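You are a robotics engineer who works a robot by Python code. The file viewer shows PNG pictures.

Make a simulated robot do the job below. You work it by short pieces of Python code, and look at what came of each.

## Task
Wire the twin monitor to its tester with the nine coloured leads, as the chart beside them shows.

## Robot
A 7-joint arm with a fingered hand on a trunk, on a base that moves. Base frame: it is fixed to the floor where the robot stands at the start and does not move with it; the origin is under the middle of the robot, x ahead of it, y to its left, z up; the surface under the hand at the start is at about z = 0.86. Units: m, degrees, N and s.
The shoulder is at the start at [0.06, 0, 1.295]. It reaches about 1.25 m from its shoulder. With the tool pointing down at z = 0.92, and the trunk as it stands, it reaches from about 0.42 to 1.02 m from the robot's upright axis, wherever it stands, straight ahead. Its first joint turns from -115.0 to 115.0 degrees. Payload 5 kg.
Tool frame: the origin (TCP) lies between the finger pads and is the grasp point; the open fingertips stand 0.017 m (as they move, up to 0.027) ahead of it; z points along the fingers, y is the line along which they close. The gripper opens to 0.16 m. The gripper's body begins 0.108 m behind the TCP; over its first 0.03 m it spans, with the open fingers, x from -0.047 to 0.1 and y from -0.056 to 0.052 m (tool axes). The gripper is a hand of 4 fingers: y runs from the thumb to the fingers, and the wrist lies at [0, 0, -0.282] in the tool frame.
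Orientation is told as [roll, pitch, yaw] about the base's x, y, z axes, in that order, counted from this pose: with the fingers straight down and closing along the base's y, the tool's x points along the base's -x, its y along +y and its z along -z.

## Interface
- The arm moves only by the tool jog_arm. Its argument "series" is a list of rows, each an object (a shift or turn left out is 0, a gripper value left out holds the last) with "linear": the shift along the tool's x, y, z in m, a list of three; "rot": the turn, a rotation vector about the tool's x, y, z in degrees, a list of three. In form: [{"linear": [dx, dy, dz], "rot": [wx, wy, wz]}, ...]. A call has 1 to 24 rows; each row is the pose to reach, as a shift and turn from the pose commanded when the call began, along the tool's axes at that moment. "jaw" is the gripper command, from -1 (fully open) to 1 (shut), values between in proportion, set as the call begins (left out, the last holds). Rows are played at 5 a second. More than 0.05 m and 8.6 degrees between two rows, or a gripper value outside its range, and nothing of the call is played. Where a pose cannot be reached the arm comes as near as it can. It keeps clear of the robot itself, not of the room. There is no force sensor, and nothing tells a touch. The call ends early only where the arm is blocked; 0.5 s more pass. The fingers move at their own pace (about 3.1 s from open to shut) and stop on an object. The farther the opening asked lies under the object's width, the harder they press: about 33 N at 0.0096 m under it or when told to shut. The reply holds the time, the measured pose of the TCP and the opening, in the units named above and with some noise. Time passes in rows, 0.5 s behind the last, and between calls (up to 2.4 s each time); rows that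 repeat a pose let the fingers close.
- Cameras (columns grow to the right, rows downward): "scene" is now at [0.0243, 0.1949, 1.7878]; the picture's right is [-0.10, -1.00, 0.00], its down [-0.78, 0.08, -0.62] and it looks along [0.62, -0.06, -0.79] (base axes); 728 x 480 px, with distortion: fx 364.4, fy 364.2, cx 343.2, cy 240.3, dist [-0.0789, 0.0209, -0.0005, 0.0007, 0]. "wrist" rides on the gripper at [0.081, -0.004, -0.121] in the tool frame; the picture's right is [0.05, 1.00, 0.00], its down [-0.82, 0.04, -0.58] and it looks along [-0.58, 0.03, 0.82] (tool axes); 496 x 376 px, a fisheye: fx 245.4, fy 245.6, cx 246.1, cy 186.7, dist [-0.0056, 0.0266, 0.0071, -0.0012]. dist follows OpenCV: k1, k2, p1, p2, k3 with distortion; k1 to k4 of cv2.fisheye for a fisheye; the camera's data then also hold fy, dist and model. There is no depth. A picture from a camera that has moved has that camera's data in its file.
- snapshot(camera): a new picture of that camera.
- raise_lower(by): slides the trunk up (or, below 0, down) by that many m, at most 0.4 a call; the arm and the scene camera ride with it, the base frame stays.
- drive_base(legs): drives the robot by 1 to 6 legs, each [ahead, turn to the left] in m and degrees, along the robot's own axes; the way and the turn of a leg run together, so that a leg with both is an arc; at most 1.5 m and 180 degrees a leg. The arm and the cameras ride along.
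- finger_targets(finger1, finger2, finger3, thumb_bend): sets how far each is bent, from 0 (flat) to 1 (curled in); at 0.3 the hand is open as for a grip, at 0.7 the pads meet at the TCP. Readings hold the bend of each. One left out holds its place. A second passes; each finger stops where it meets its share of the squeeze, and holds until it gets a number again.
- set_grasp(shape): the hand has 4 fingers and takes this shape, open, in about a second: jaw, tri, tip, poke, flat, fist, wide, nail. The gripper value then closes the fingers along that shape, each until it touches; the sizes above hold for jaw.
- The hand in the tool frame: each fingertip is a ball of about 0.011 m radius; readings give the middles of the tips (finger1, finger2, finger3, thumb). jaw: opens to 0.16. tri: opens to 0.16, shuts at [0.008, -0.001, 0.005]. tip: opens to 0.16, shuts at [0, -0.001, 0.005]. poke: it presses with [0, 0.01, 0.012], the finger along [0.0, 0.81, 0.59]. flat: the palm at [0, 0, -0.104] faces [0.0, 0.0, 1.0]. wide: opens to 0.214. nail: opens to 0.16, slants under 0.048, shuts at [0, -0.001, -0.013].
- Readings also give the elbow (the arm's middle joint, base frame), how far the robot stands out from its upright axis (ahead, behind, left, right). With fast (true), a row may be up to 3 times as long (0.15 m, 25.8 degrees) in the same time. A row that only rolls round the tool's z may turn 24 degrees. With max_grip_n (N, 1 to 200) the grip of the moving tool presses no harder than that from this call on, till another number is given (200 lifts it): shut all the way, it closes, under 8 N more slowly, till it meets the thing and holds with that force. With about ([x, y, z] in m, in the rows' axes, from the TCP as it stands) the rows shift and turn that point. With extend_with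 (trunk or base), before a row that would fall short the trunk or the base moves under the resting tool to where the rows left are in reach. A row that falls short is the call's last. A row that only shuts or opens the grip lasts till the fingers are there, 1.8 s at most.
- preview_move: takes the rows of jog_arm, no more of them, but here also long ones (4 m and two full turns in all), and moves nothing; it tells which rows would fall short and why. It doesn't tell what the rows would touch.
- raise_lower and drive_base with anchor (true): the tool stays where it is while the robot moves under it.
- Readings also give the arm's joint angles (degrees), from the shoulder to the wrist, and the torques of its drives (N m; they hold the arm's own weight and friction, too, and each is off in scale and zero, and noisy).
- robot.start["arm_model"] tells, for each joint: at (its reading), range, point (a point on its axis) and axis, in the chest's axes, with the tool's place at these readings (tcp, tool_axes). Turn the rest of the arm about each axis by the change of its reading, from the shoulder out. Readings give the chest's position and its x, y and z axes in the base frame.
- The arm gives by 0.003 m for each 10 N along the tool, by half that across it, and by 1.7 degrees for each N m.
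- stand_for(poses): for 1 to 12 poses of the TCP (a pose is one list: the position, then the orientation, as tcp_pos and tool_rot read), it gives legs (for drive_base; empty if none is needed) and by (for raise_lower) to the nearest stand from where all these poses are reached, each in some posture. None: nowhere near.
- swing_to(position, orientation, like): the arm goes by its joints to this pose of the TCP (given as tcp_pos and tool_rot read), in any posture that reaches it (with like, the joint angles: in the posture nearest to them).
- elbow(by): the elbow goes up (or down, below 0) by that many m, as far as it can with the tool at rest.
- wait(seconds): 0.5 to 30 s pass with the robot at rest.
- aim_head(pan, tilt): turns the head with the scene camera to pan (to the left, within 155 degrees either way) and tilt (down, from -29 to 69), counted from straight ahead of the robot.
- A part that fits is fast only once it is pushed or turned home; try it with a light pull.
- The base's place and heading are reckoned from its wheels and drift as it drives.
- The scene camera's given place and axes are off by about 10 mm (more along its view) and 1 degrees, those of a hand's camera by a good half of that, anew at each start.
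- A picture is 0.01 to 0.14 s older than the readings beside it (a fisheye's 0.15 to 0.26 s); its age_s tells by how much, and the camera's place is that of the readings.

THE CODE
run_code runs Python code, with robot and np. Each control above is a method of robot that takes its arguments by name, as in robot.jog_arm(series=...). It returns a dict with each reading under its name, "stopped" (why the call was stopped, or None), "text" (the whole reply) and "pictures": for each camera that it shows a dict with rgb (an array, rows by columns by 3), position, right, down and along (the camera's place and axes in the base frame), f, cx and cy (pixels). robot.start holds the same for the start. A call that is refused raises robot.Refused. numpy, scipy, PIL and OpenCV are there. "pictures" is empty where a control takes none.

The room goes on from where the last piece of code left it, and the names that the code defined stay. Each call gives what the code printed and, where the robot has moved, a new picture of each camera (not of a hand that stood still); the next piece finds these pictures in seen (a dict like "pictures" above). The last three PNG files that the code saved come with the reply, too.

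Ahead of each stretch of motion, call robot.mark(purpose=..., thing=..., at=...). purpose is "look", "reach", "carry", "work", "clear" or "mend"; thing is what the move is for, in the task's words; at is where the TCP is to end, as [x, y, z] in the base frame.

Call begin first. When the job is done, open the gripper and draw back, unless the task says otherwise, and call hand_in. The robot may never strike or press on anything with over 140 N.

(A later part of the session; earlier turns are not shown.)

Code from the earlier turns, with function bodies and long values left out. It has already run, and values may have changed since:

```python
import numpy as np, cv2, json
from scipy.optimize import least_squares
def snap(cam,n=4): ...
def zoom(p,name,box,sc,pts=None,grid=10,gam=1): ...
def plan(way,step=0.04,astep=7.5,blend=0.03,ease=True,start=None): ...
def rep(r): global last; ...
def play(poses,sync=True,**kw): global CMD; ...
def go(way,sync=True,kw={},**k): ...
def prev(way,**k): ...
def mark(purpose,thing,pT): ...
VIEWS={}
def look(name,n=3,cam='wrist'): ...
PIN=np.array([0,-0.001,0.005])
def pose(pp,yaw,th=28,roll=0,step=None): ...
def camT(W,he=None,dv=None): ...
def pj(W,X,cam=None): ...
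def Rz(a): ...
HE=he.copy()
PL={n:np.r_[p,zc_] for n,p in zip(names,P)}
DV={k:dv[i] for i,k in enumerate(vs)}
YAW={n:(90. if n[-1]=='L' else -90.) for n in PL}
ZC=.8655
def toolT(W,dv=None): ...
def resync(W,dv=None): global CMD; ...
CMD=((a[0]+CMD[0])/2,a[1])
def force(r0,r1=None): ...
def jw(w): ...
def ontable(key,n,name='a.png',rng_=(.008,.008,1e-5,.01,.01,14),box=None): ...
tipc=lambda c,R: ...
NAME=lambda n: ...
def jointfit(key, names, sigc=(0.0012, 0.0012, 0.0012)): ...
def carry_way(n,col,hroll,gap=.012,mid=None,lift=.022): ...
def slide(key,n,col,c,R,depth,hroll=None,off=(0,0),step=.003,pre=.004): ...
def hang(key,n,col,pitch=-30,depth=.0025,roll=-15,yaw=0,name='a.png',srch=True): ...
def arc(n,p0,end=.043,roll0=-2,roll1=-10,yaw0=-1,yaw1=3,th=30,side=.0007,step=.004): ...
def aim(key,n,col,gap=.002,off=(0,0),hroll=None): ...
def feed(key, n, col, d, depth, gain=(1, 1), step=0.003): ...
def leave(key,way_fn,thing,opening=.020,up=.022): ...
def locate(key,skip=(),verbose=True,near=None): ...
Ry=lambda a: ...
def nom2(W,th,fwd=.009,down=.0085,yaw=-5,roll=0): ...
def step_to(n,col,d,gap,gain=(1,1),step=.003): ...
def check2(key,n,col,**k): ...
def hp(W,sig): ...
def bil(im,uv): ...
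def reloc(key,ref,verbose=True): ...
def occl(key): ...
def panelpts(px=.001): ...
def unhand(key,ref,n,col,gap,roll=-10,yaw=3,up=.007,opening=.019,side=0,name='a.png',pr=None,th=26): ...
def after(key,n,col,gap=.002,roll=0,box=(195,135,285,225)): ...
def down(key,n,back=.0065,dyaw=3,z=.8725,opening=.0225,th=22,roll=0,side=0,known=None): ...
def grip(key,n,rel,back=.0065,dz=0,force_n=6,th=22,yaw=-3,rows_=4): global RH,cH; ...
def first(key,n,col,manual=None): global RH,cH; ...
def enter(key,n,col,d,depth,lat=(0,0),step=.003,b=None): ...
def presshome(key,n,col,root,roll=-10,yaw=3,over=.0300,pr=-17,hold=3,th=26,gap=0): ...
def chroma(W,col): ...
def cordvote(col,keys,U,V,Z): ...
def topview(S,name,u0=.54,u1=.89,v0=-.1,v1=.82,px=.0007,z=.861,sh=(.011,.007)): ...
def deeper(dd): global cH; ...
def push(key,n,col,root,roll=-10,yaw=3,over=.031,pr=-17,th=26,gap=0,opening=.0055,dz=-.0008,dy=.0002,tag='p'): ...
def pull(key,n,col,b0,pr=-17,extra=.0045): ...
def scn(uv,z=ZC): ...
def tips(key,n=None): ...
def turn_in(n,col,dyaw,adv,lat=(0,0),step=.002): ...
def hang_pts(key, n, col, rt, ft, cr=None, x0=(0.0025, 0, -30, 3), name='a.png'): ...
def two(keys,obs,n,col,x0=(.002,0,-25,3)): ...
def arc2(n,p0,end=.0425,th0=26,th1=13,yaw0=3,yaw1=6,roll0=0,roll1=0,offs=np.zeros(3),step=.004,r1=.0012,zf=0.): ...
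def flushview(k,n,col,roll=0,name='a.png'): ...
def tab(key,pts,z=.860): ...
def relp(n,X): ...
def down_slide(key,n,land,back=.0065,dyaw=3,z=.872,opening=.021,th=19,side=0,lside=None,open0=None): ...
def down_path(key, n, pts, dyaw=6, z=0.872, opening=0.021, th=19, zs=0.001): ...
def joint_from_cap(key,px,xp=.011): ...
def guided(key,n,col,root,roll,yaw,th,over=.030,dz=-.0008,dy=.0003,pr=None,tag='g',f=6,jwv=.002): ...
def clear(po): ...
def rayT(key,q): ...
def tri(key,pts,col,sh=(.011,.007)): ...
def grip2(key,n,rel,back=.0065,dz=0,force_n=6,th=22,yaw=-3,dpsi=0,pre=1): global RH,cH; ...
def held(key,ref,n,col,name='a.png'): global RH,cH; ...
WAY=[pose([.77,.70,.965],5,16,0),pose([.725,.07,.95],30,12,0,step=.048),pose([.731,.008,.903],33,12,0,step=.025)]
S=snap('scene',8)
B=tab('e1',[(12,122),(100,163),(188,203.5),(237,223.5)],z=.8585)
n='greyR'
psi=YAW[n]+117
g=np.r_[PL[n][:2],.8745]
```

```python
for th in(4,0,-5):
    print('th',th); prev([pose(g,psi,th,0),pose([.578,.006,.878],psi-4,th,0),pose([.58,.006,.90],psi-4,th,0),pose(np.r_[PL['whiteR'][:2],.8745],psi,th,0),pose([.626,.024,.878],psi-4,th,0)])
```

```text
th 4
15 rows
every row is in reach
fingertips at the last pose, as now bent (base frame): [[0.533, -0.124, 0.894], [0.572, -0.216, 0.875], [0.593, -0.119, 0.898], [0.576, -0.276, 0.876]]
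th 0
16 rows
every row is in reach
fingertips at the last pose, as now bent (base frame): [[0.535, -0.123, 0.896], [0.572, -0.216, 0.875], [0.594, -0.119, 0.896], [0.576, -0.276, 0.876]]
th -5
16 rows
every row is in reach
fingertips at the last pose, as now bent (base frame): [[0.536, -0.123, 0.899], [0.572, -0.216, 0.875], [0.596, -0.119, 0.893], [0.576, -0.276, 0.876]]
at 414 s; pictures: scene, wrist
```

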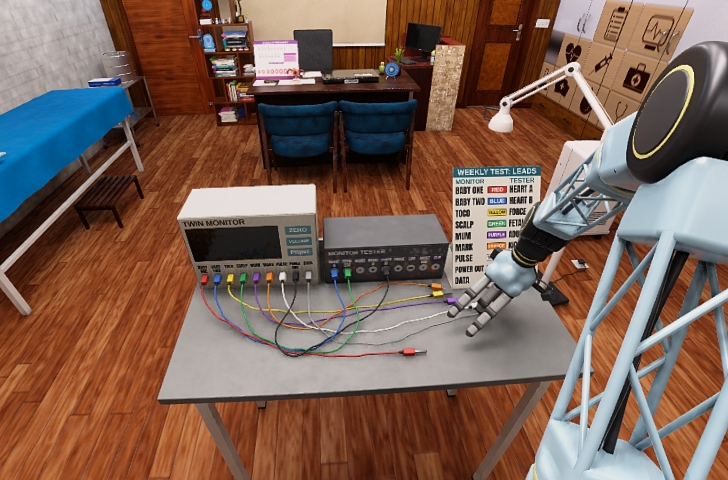

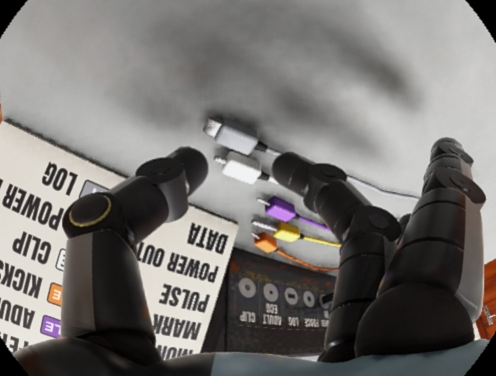

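```python
def diag_down(key,n,psi,th,via=(),opening=.037,z=.874,sync=True):
    if sync: resync(VIEWS[key],DV[key])
    g=np.r_[PL[n][:2],z]; way=list(via)+[pose(g+[0,0,.012],psi,th,0,step=.02 if via else .01),pose(g,psi,th,0,step=.005)]; b=last
    mark('reach',NAME(n),way[-1][0]); go(way,sync=False,kw=dict(jaw=jw(opening),max_grip_n=30)); force(b)
    k=n+'dd'; look(k); DV[k]=np.zeros(6); c,R=ontable(k,n,rng_=(.004,.004,1e-5,.01,.01,5)); a=toolT(VIEWS[k],DV[k]); r=c-a[0]-a[1]@PIN
    print('   plug from pinch in hand axes',(Rz(psi).T@r*1000).round(1)); return r
prev([pose(g,39,2,0),pose([.578,.006,.878],33,2,0)])
r_=diag_down('e1','greyR',39,2)
```

```text
7 rows
every row is in reach
fingertips at the last pose, as now bent (base frame): [[0.476, -0.121, 0.895], [0.519, -0.211, 0.875], [0.536, -0.114, 0.897], [0.527, -0.271, 0.876]]
t 415.6 T [0.7299 0.0078 0.8802] q [25.7, 31.4, 4.1, 108.6, -0.6, 39.0, -150.7] bend [0.01, 0.61, 0.02, 0.61] stop None []
   err mm [ 0.1058 -1.2488  1.203 ] deg 0.24
   force on hand (u,v,z) N [ 0.6  1.6 -2.5]
fit grey n 53 res 0.13 d mm [ 1.2 -0.7  1.4] deg [-0.4  0.3  0.8] tip sd [0.2 0.4 0.7]
   greyR [0.7309 0.0072 0.8662] -83.8 pinch [0.732  0.0062 0.8748] tool-CMD [ 1.5 -2.1  0.8] 0.26
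   plug from pinch in hand axes [-0.2  1.4 -8.5]
at 416 s; pictures: scene, wrist, a.png
```

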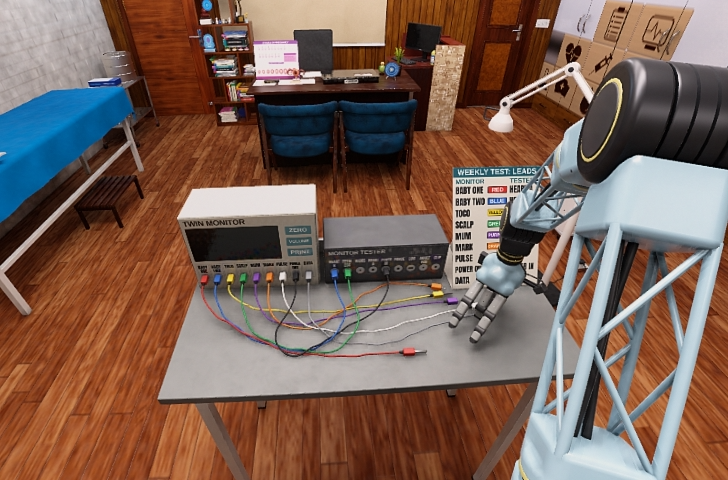

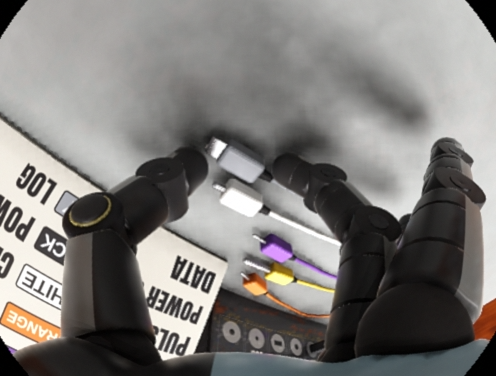

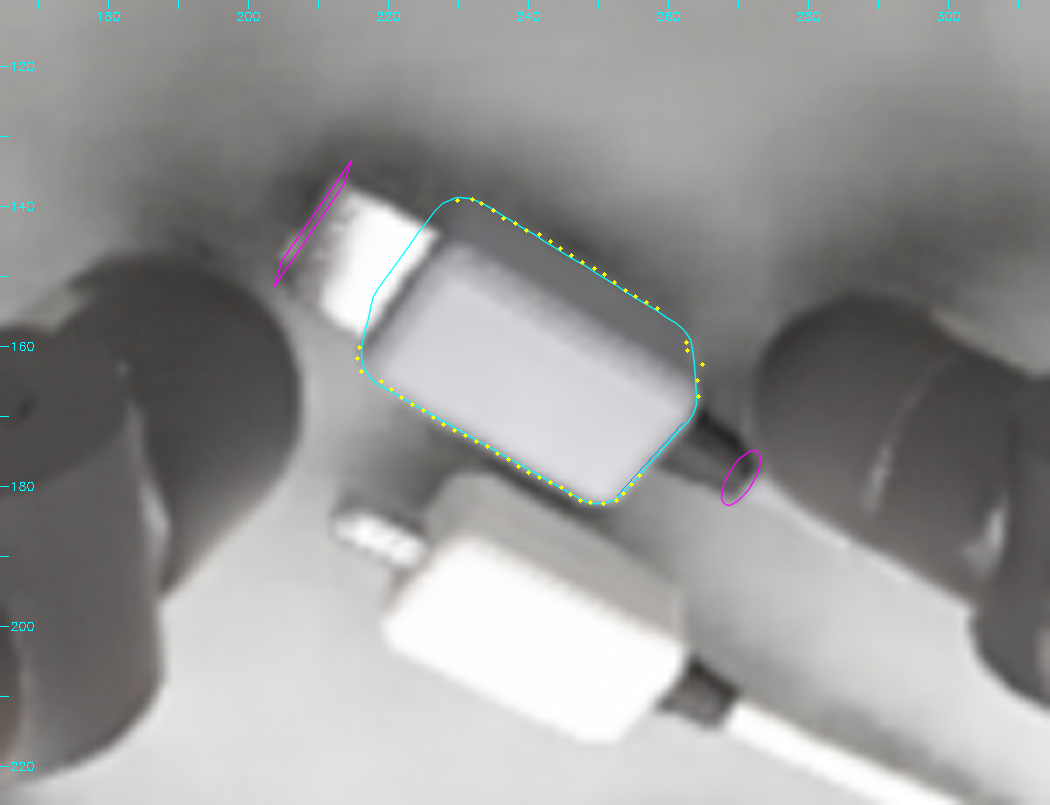

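```python
def diag_move(n,r,psi,th,to,dpsi=0,roll=0,via=(),lift=.003,f=5,step=.028):
    pin=CMD[0]+CMD[1]@PIN; p0=pin+[r[0],r[1],0]; off=p0-np.r_[PL[n][:2],p0[2]]; z=pin[2]; w0=pose(p0,psi,th,0); b=last
    e=np.r_[to,z]+off; d=(e-p0)/np.linalg.norm(e-p0)
    way=[pose(p0+d*.004+[0,0,lift],psi,th,0,step=.006)]+[pose(np.r_[q,z+lift]+off,psi+dpsi*.5,th,roll,step=step) for q in via]+[pose(e-d*.008+[0,0,lift],psi+dpsi,th,roll,step=step),pose(e+[0,0,.0008],psi+dpsi,th,0,step=.008)]
    mark('carry',NAME(n),way[-1][0]); play([w0,w0]+plan(way,start=w0),sync=False,jaw=jw(.016),max_grip_n=f); force(b)
    k=n+'dm'; look(k); DV[k]=np.zeros(6); PL[n]=np.r_[to,ZC]; YAW[n]+=dpsi; ontable(k,n,rng_=(.006,.006,1e-5,.01,.01,12)); T=last['fingertips']; print('tips',round((T[1][1]-T[3][1])*1000,1))
diag_move('greyR',r_,39,2,(.580,.004),dpsi=-7)
S=snap('scene',6); topview(S,'b.png',u0=.54,u1=.89,v0=-.14,v1=.46,px=.00045)
```

```text
t 418.8 T [0.5786 0.0051 0.8818] q [31.1, 20.6, 2.1, 128.3, 1.3, 30.3, -152.5] bend [0.15, 0.63, 0.15, 0.63] stop None []
   err mm [ 0.7323 -1.8153  2.003 ] deg 0.64
   force on hand (u,v,z) N [-0.2 -0.8 12.1]
fit grey n 27 res 0.1 d mm [-0.4 -0.3 -0.2] deg [ 0.2 -0.4 -1.8] tip sd [0.3 0.5 0.8]
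   greyR [0.5853 0.0082 0.8647] -93.3 pinch [0.5802 0.0053 0.8753] tool-CMD [ 1.7 -0.8  0.5] 0.57
tips 51.6
at 419 s; pictures: scene, wrist, a.png, b.png
```

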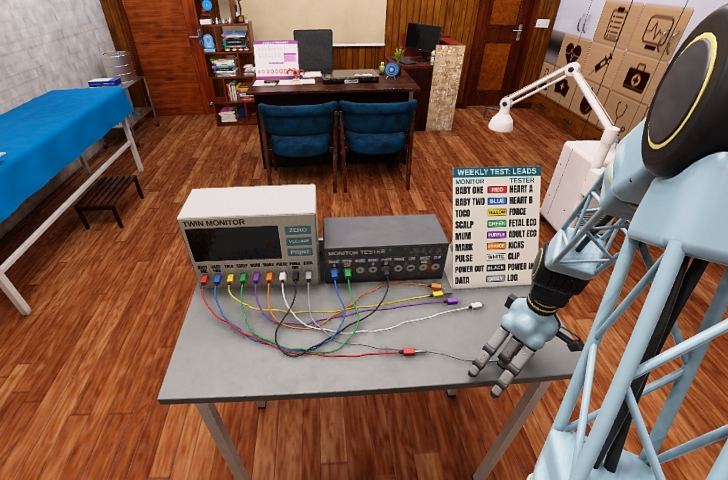

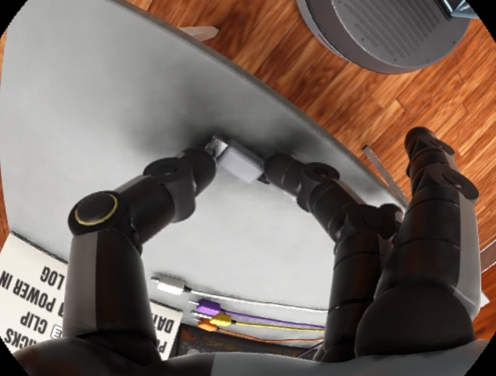

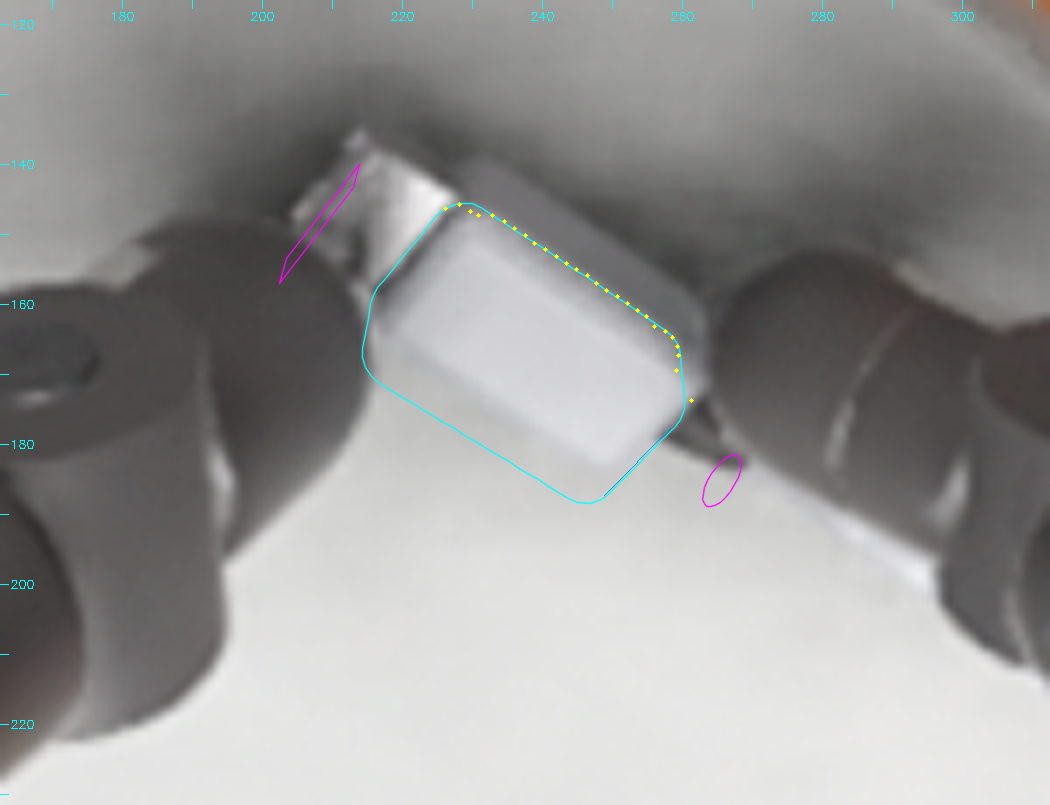

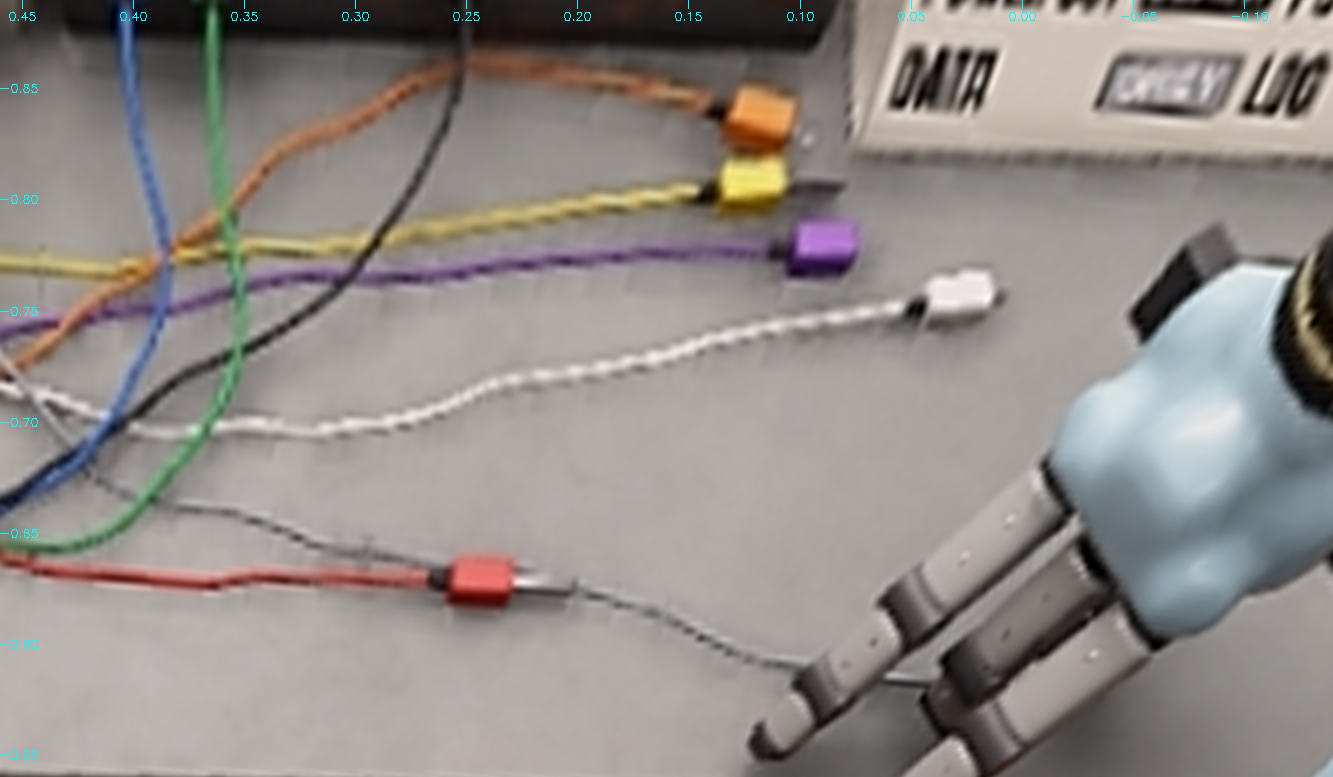

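```python
PL['greyR']=np.array([.5805,.005,ZC]); YAW['greyR']=-91.
def hop(n,psi,th,z=.874,opening=.037,up=.022,via=()):
    pin=CMD[0]+CMD[1]@PIN; g=np.r_[PL[n][:2],z]; b=last
    way=[(CMD[0]+[0,0,up*.7],CMD[1],.008)]+list(via)+[pose(np.r_[pin[:2]*.15+g[:2]*.85,z+up+.004],psi,th,0,step=.035),pose(g+[0,0,.013],psi,th,0,step=.015),pose(g,psi,th,0,step=.005)]
    mark('reach',NAME(n),way[-1][0]); play([CMD]+plan(way),sync=False,jaw=jw(opening),max_grip_n=30); force(b)
    k=n+'dd'; look(k); DV[k]=np.zeros(6); c,R=ontable(k,n,rng_=(.004,.004,1e-5,.01,.01,5)); a=toolT(VIEWS[k],DV[k]); r=c-a[0]-a[1]@PIN
    print('   plug from pinch in hand axes',(Rz(psi).T@r*1000).round(1)); return r
ontable('greyRdd','whiteR',name=None,rng_=(.004,.004,1e-5,.01,.01,5))
PL['whiteR']=PL['whiteR']+[-.001,.0015,0]
r_=hop('whiteR',YAW['whiteR']+119,2,opening=.039)
```

```text
fit white n 59 res 0.37 d mm [ 1.6 -1.7  2.4] deg [-0.   0.5  0.5] tip sd [0.2 0.5 0.7]
   whiteR [0.7531 0.0267 0.8673] -83.4 pinch [0.732  0.0062 0.8748] tool-CMD [153.4   0.   -0. ] 7.06
t 422.8 T [0.7515 0.0271 0.8801] q [22.7, 32.3, 3.3, 106.7, -0.4, 39.6, -145.0] bend [0.02, 0.6, 0.02, 0.61] stop None []
   err mm [ 0.1986 -1.7819  1.103 ] deg 0.33
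   force on hand (u,v,z) N [ 0.8 -0.7 -9.4]
fit white n 64 res 0.19 d mm [ 1.2 -1.2  2.4] deg [-0.7 -0.3 -0.9] tip sd [0.1 0.4 0.6]
   whiteR [0.7522 0.0274 0.8673] -83.4 pinch [0.7525 0.0272 0.8751] tool-CMD [ 0.4 -1.   1. ] 0.34
   plug from pinch in hand axes [-0.1  0.4 -7.8]
at 423 s; pictures: scene, wrist, a.png
```

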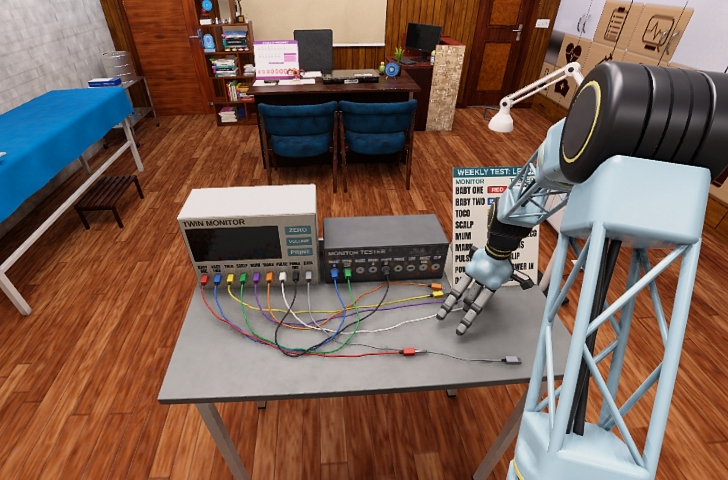

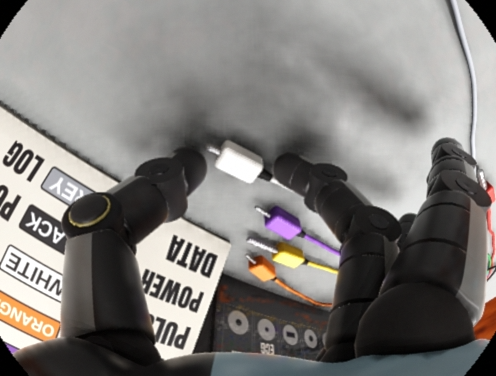

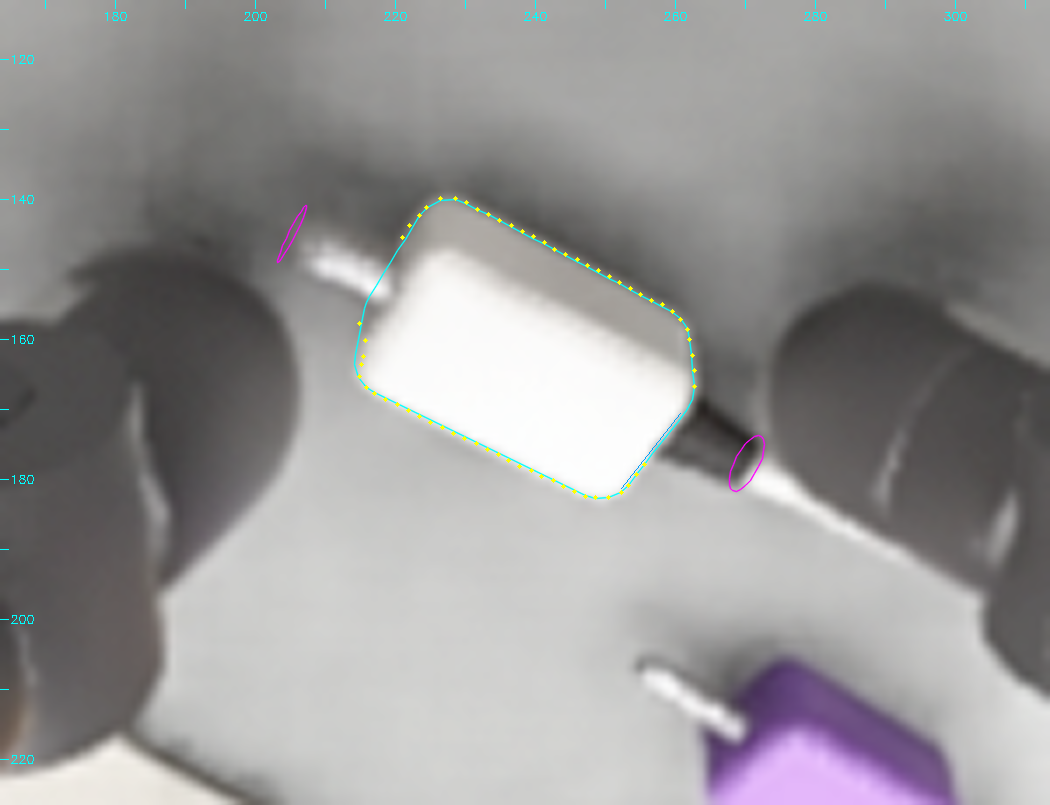

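```python
psi=YAW['whiteR']+119
diag_move('whiteR',r_+[.001,.001,0],psi,2,(.630,.024),dpsi=-7)
S=snap('scene',6); topview(S,'b.png',u0=.54,u1=.89,v0=-.14,v1=.46,px=.00045)
```

```text
t 425.2 T [0.6303 0.0252 0.8821] q [27.3, 23.4, 2.9, 123.1, 1.0, 32.4, -144.2] bend [0.23, 0.63, 0.21, 0.63] stop None []
   err mm [ 0.3846 -1.5413  2.303 ] deg 0.28
   force on hand (u,v,z) N [0.6 1.  7.3]
fit white n 55 res 0.2 d mm [ 1.6 -1.8  3.2] deg [-1.   0.4 -0.6] tip sd [0.1 0.4 0.6]
   whiteR [0.6314 0.0251 0.868 ] -89.5 pinch [0.6318 0.0247 0.8748] tool-CMD [ 1.2 -1.3  0. ] 0.35
tips 50.8
at 425 s; pictures: scene, wrist, a.png, b.png
```

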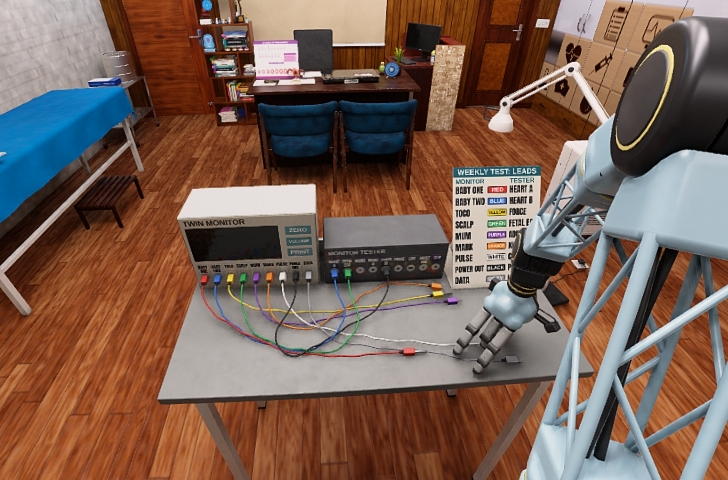

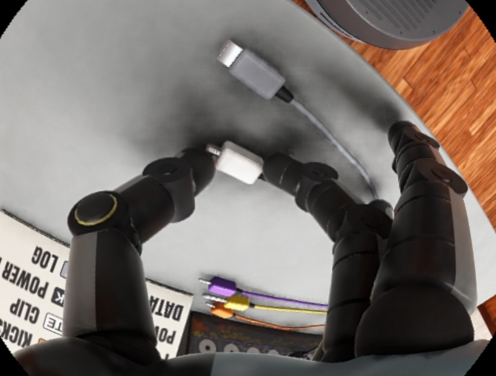

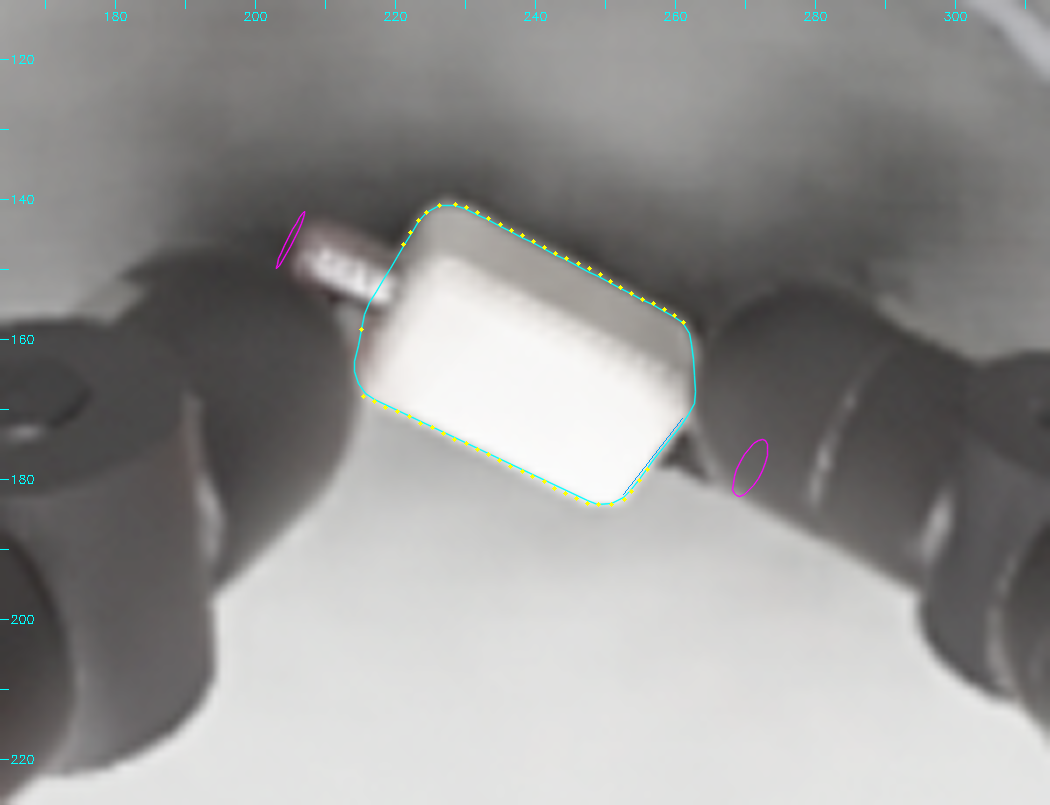

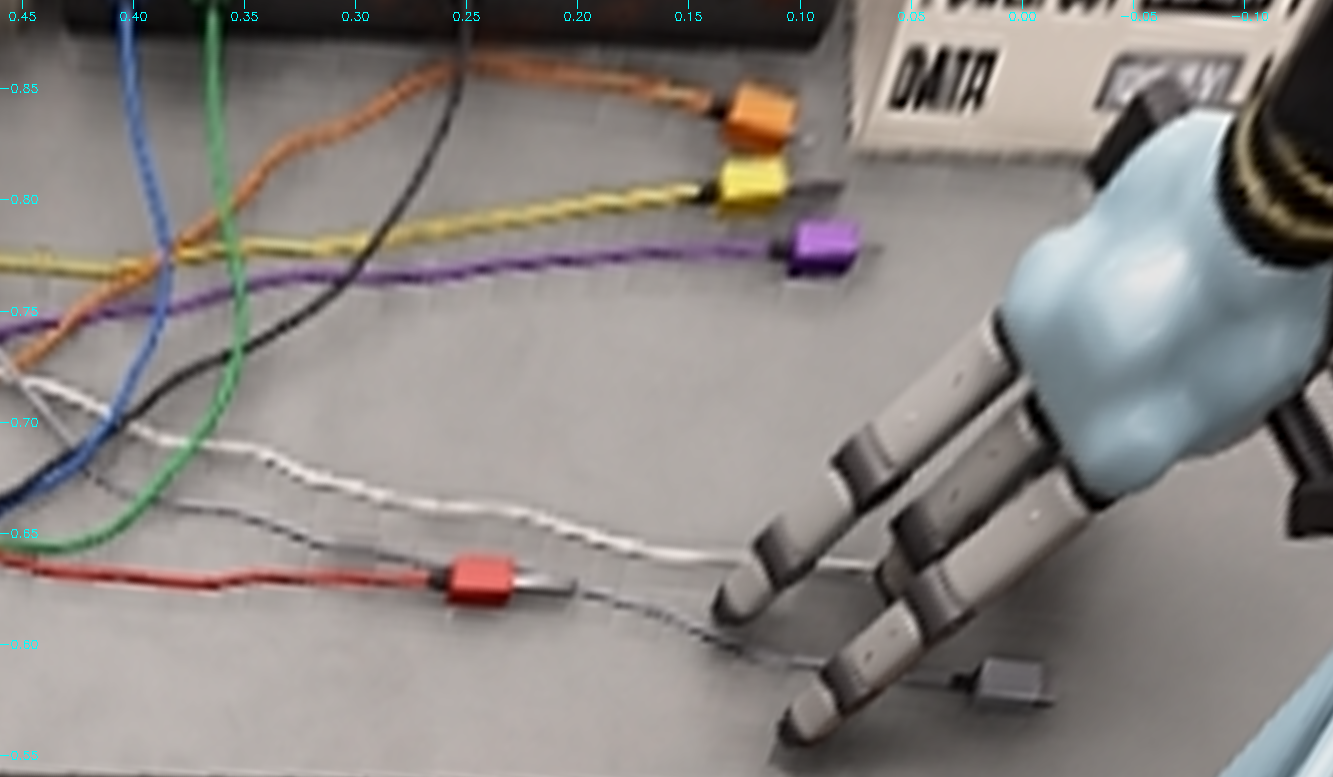

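```python
ontable('whiteRdd','purpleR',name=None,rng_=(.004,.004,1e-5,.01,.01,5))
psi=YAW['purpleR']+119
r_=hop('purpleR',psi,4,opening=.039)
```

```text
fit purple n 56 res 0.15 d mm [ 0.7 -1.   1.1] deg [ 0.2  0.2 -0.6] tip sd [0.4 0.5 0.7]
   purpleR [0.7765 0.088  0.8659] -90.9 pinch [0.7525 0.0272 0.8751] tool-CMD [121.8   1.1   0.2] 7.06
t 429.1 T [0.777  0.088  0.8804] q [17.5, 32.3, 3.5, 106.9, 1.4, 37.8, -133.9] bend [0.01, 0.6, 0.02, 0.61] stop None []
   err mm [ 1.3144 -0.7482  1.4122] deg 0.41
   force on hand (u,v,z) N [-0.8 -0.7 -6.3]
fit purple n 67 res 0.12 d mm [ 0.8 -1.   1.8] deg [-0.8  0.1 -0.4] tip sd [0.1 0.4 0.6]
   purpleR [0.7764 0.0881 0.8666] -90.2 pinch [0.7776 0.0875 0.8756] tool-CMD [ 1.1 -0.5  1.6] 0.39
   plug from pinch in hand axes [-0.8  1.1 -9. ]
at 429 s; pictures: scene, wrist, a.png
```

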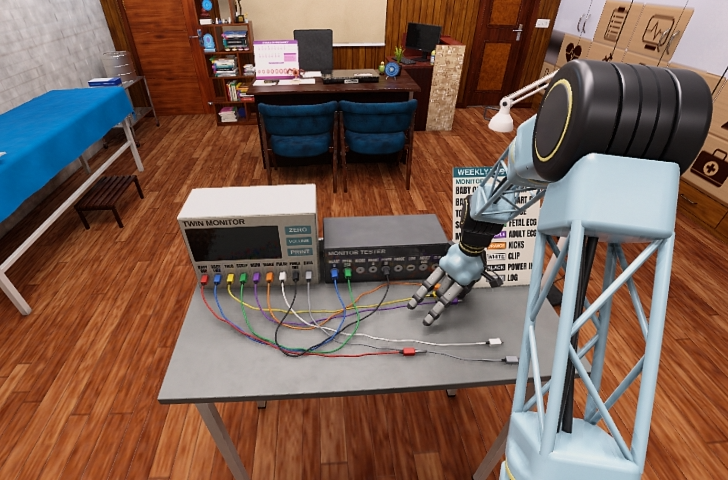

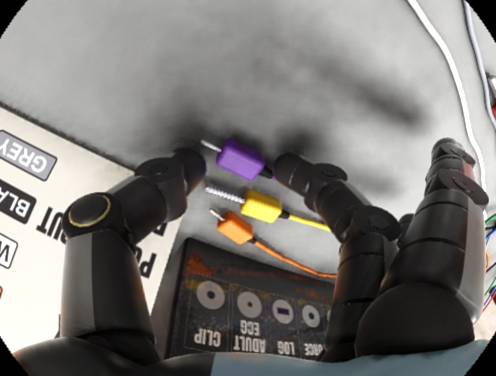

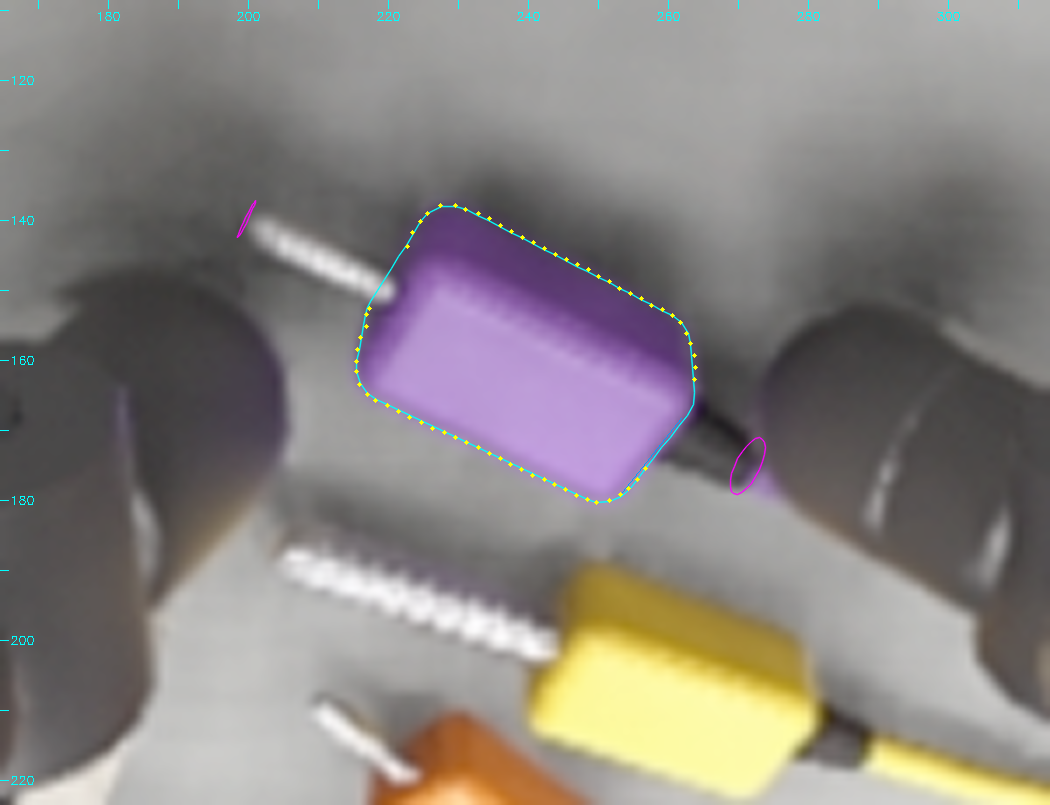

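```python
diag_move('purpleR',r_+[.001,.001,0],psi,4,(.672,.086),dpsi=-4)
S=snap('scene',6); topview(S,'b.png',u0=.54,u1=.89,v0=-.14,v1=.46,px=.00045)
```

```text
t 431.3 T [0.6711 0.0857 0.8799] q [19.5, 24.1, 2.1, 122.0, 3.3, 31.0, -134.3] bend [0.21, 0.63, 0.23, 0.63] stop None []
   err mm [-0.0958 -2.517   0.1122] deg 0.14
   force on hand (u,v,z) N [0.8 1.3 6.5]
fit purple n 60 res 0.16 d mm [ 0.8 -1.2  2.1] deg [-1.   0.1 -0.7] tip sd [0.1 0.4 0.6]
   purpleR [0.6712 0.0868 0.867 ] -94.5 pinch [0.6721 0.0866 0.8742] tool-CMD [ 0.2 -0.9 -0.6] 0.2
tips 50.8
at 431 s; pictures: scene, wrist, a.png, b.png
```

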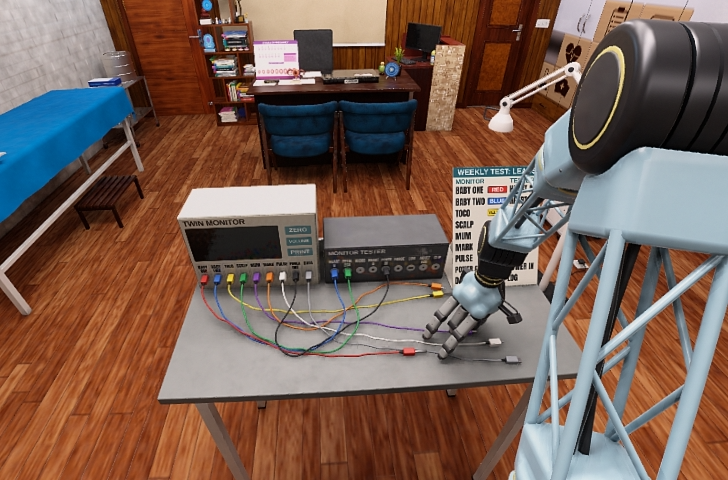

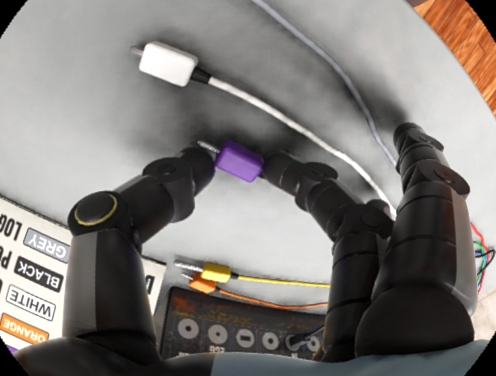

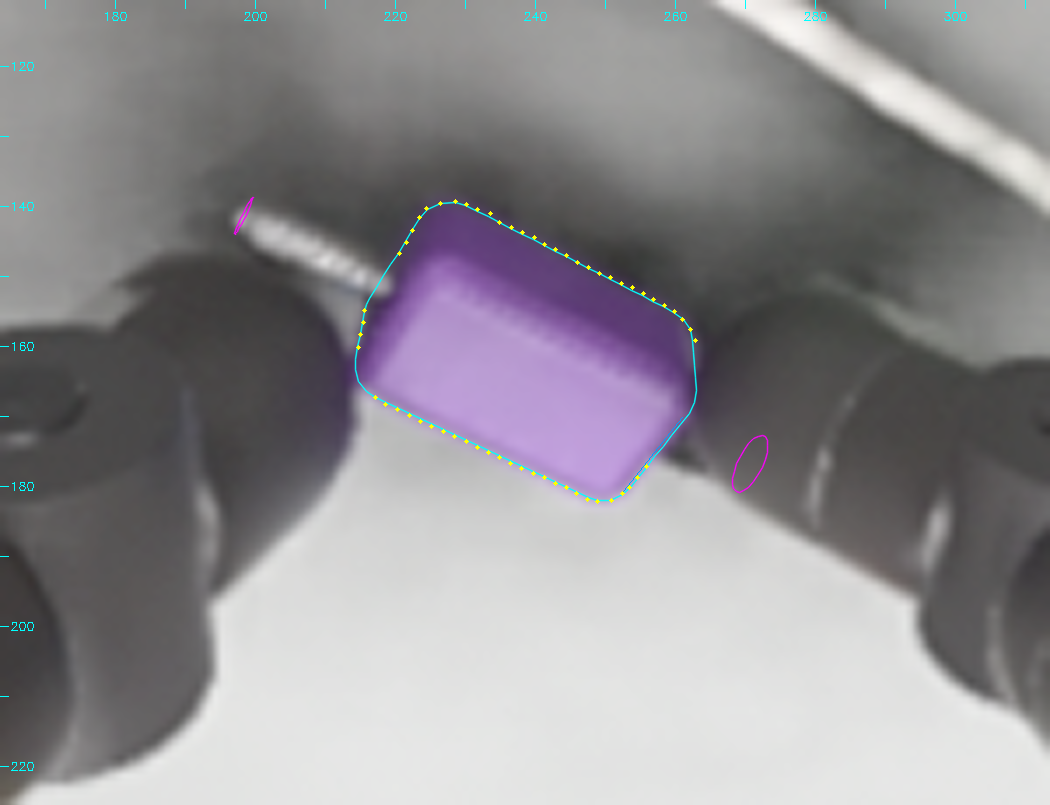

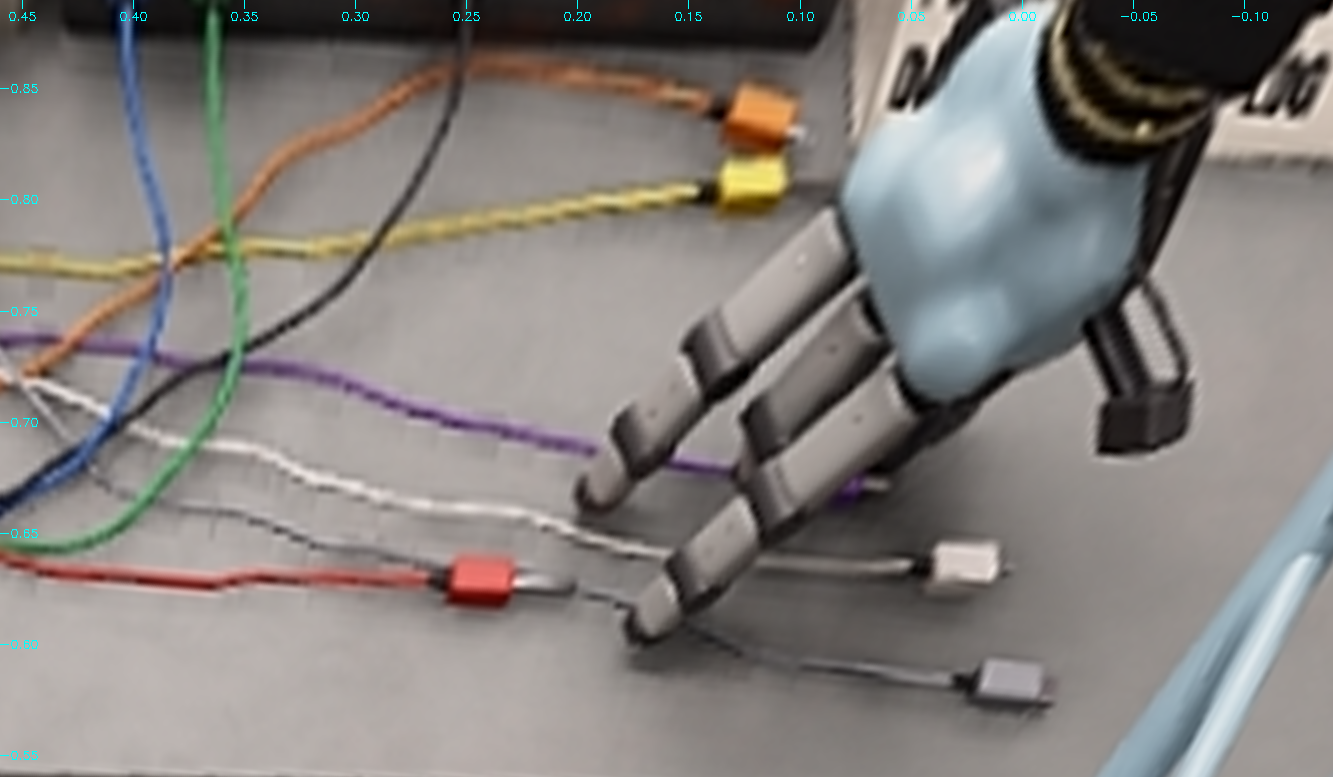

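```python
ontable('purpleRdd','yellowR',name=None,rng_=(.004,.004,1e-5,.01,.01,5)); ontable('purpleRdd','orangeR',name=None,rng_=(.004,.004,1e-5,.01,.01,5))
psi=YAW['yellowR']+114
PL['yellowR']=PL['yellowR']+[-.0005,.0005,0]
r_=hop('yellowR',psi,12,opening=.038)
```

```text
fit yellow n 56 res 0.11 d mm [ 1.8 -1.1  1.3] deg [0.4 0.1 0.8] tip sd [0.2 0.8 0.9]
   yellowR [0.8045 0.1215 0.8662] -84.9 pinch [0.7776 0.0875 0.8756] tool-CMD [105.7  -0.    0.8] 4.37
fit orange n 53 res 0.09 d mm [ 0.8 -1.3  0.7] deg [ 0.5  0.2 -0. ] tip sd [0.4 0.6 0.7]
   orangeR [0.8358 0.1172 0.8655] -108.2 pinch [0.7776 0.0875 0.8756] tool-CMD [105.7  -0.    0.8] 4.37
t 435.4 T [0.802  0.1205 0.88  ] q [19.8, 32.0, 7.7, 108.7, 7.6, 30.8, -138.9] bend [0.03, 0.6, 0.02, 0.6] stop None []
   err mm [-0.5723 -1.8523  1.1093] deg 0.24
   force on hand (u,v,z) N [-0.8 -1.4 -5.1]
fit yellow n 64 res 0.14 d mm [ 1.3 -1.2  2.2] deg [0.1 0.1 1.3] tip sd [0.1 0.7 0.8]
   yellowR [0.8036 0.1228 0.8671] -84.8 pinch [0.8042 0.1227 0.8752] tool-CMD [0.2 0.7 1.2] 0.3
   plug from pinch in hand axes [-0.5  0.4 -8.1]
at 435 s; pictures: scene, wrist, a.png
```

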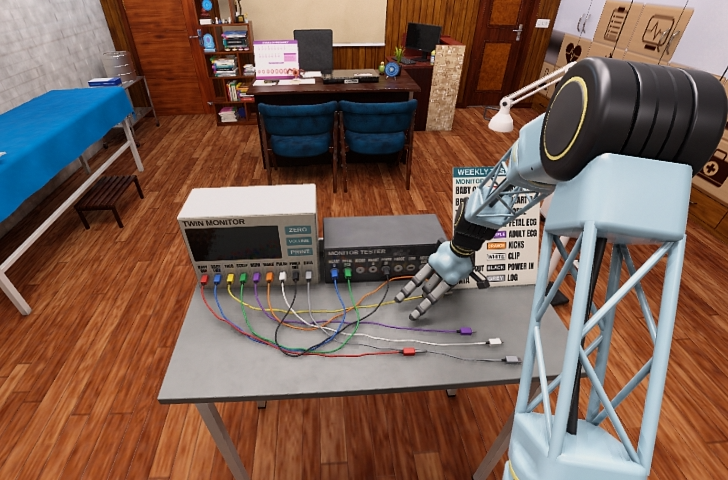

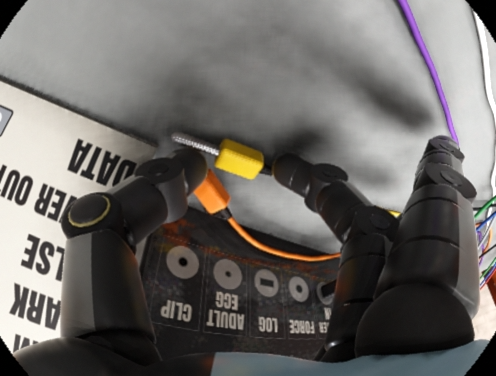

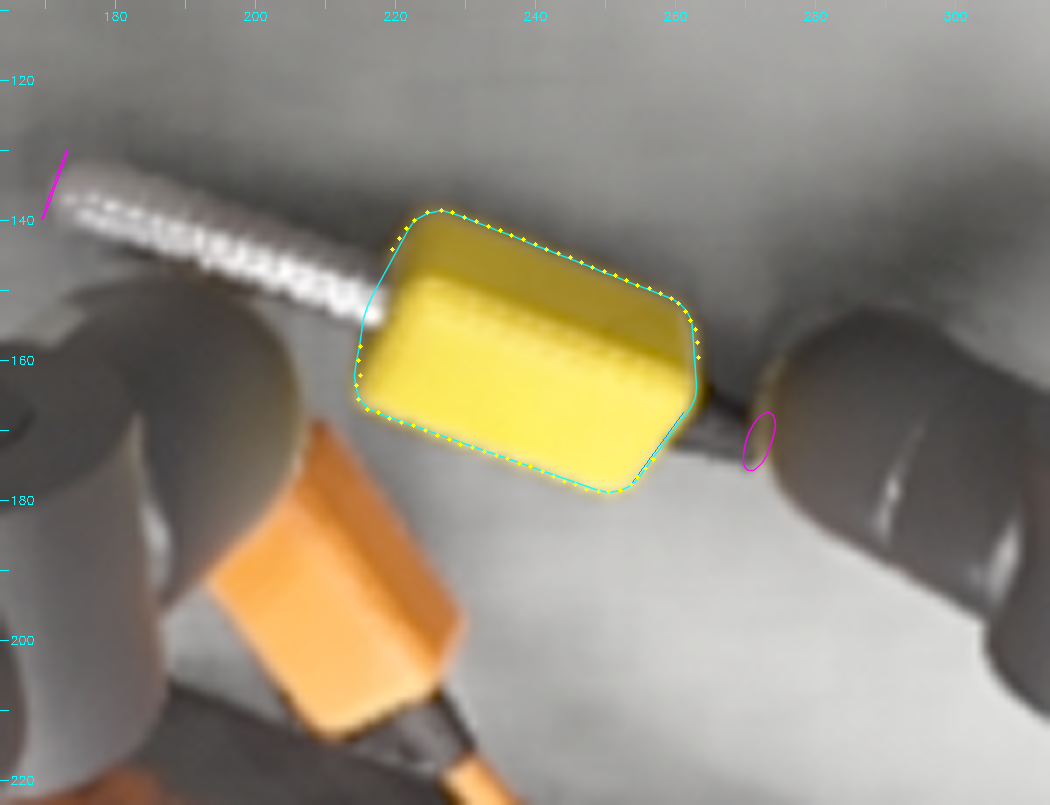

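```python
diag_move('yellowR',r_+[.001,.001,0],psi,12,(.712,.119),dpsi=-8,roll=4,via=[(.785,.1225)],lift=.004)
S=snap('scene',6); topview(S,'b.png',u0=.54,u1=.89,v0=-.14,v1=.46,px=.00045)
ontable('yellowRdd','orangeR',name=None,rng_=(.004,.004,1e-5,.01,.01,5))
print('orange cord',tab('yellowRdd',[(229,218),(236,227),(250,240),(270,251),(295,258),(320,258)],z=.861).round(4))
print('panel foot',tab('yellowRdd',[(190,207),(250,236)],z=.8585).round(4))
```

```text
t 437.6 T [0.7101 0.1188 0.8815] q [21.8, 24.6, 7.3, 122.4, 9.6, 23.8, -134.8] bend [0.11, 0.64, 0.12, 0.62] stop None []
   err mm [-1.3189 -1.0671  1.8093] deg 0.13
   force on hand (u,v,z) N [-1.3  3.   7.3]
fit yellow n 63 res 0.15 d mm [ 1.2 -1.9  2.6] deg [-0.   0.8 -2.2] tip sd [0.1 0.7 0.8]
   yellowR [0.7138 0.1181 0.8674] -95.5 pinch [0.7147 0.1184 0.8747] tool-CMD [ 1.9 -0.8 -0.1] 0.35
tips 53.0
fit orange n 36 res 0.46 d mm [-1.3 -0.8  1.8] deg [  0.1   0.6 -13. ] tip sd [0.5 0.7 0.8]
   orangeR [0.8427 0.1232 0.8666] -124.6 pinch [0.8042 0.1227 0.8752] tool-CMD [91.4  3.2  0.4] 8.25
orange cord [[0.8704 0.1519 0.861 ]
 [0.8795 0.1641 0.861 ]
 [0.8927 0.1874 0.861 ]
 [0.9018 0.2184 0.861 ]
 [0.9021 0.2542 0.861 ]
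 [0.8885 0.2819 0.861 ]]
panel foot [[0.8776 0.1181 0.8585]
 [0.8898 0.1855 0.8585]]
at 438 s; pictures: scene, wrist, a.png, b.png
```

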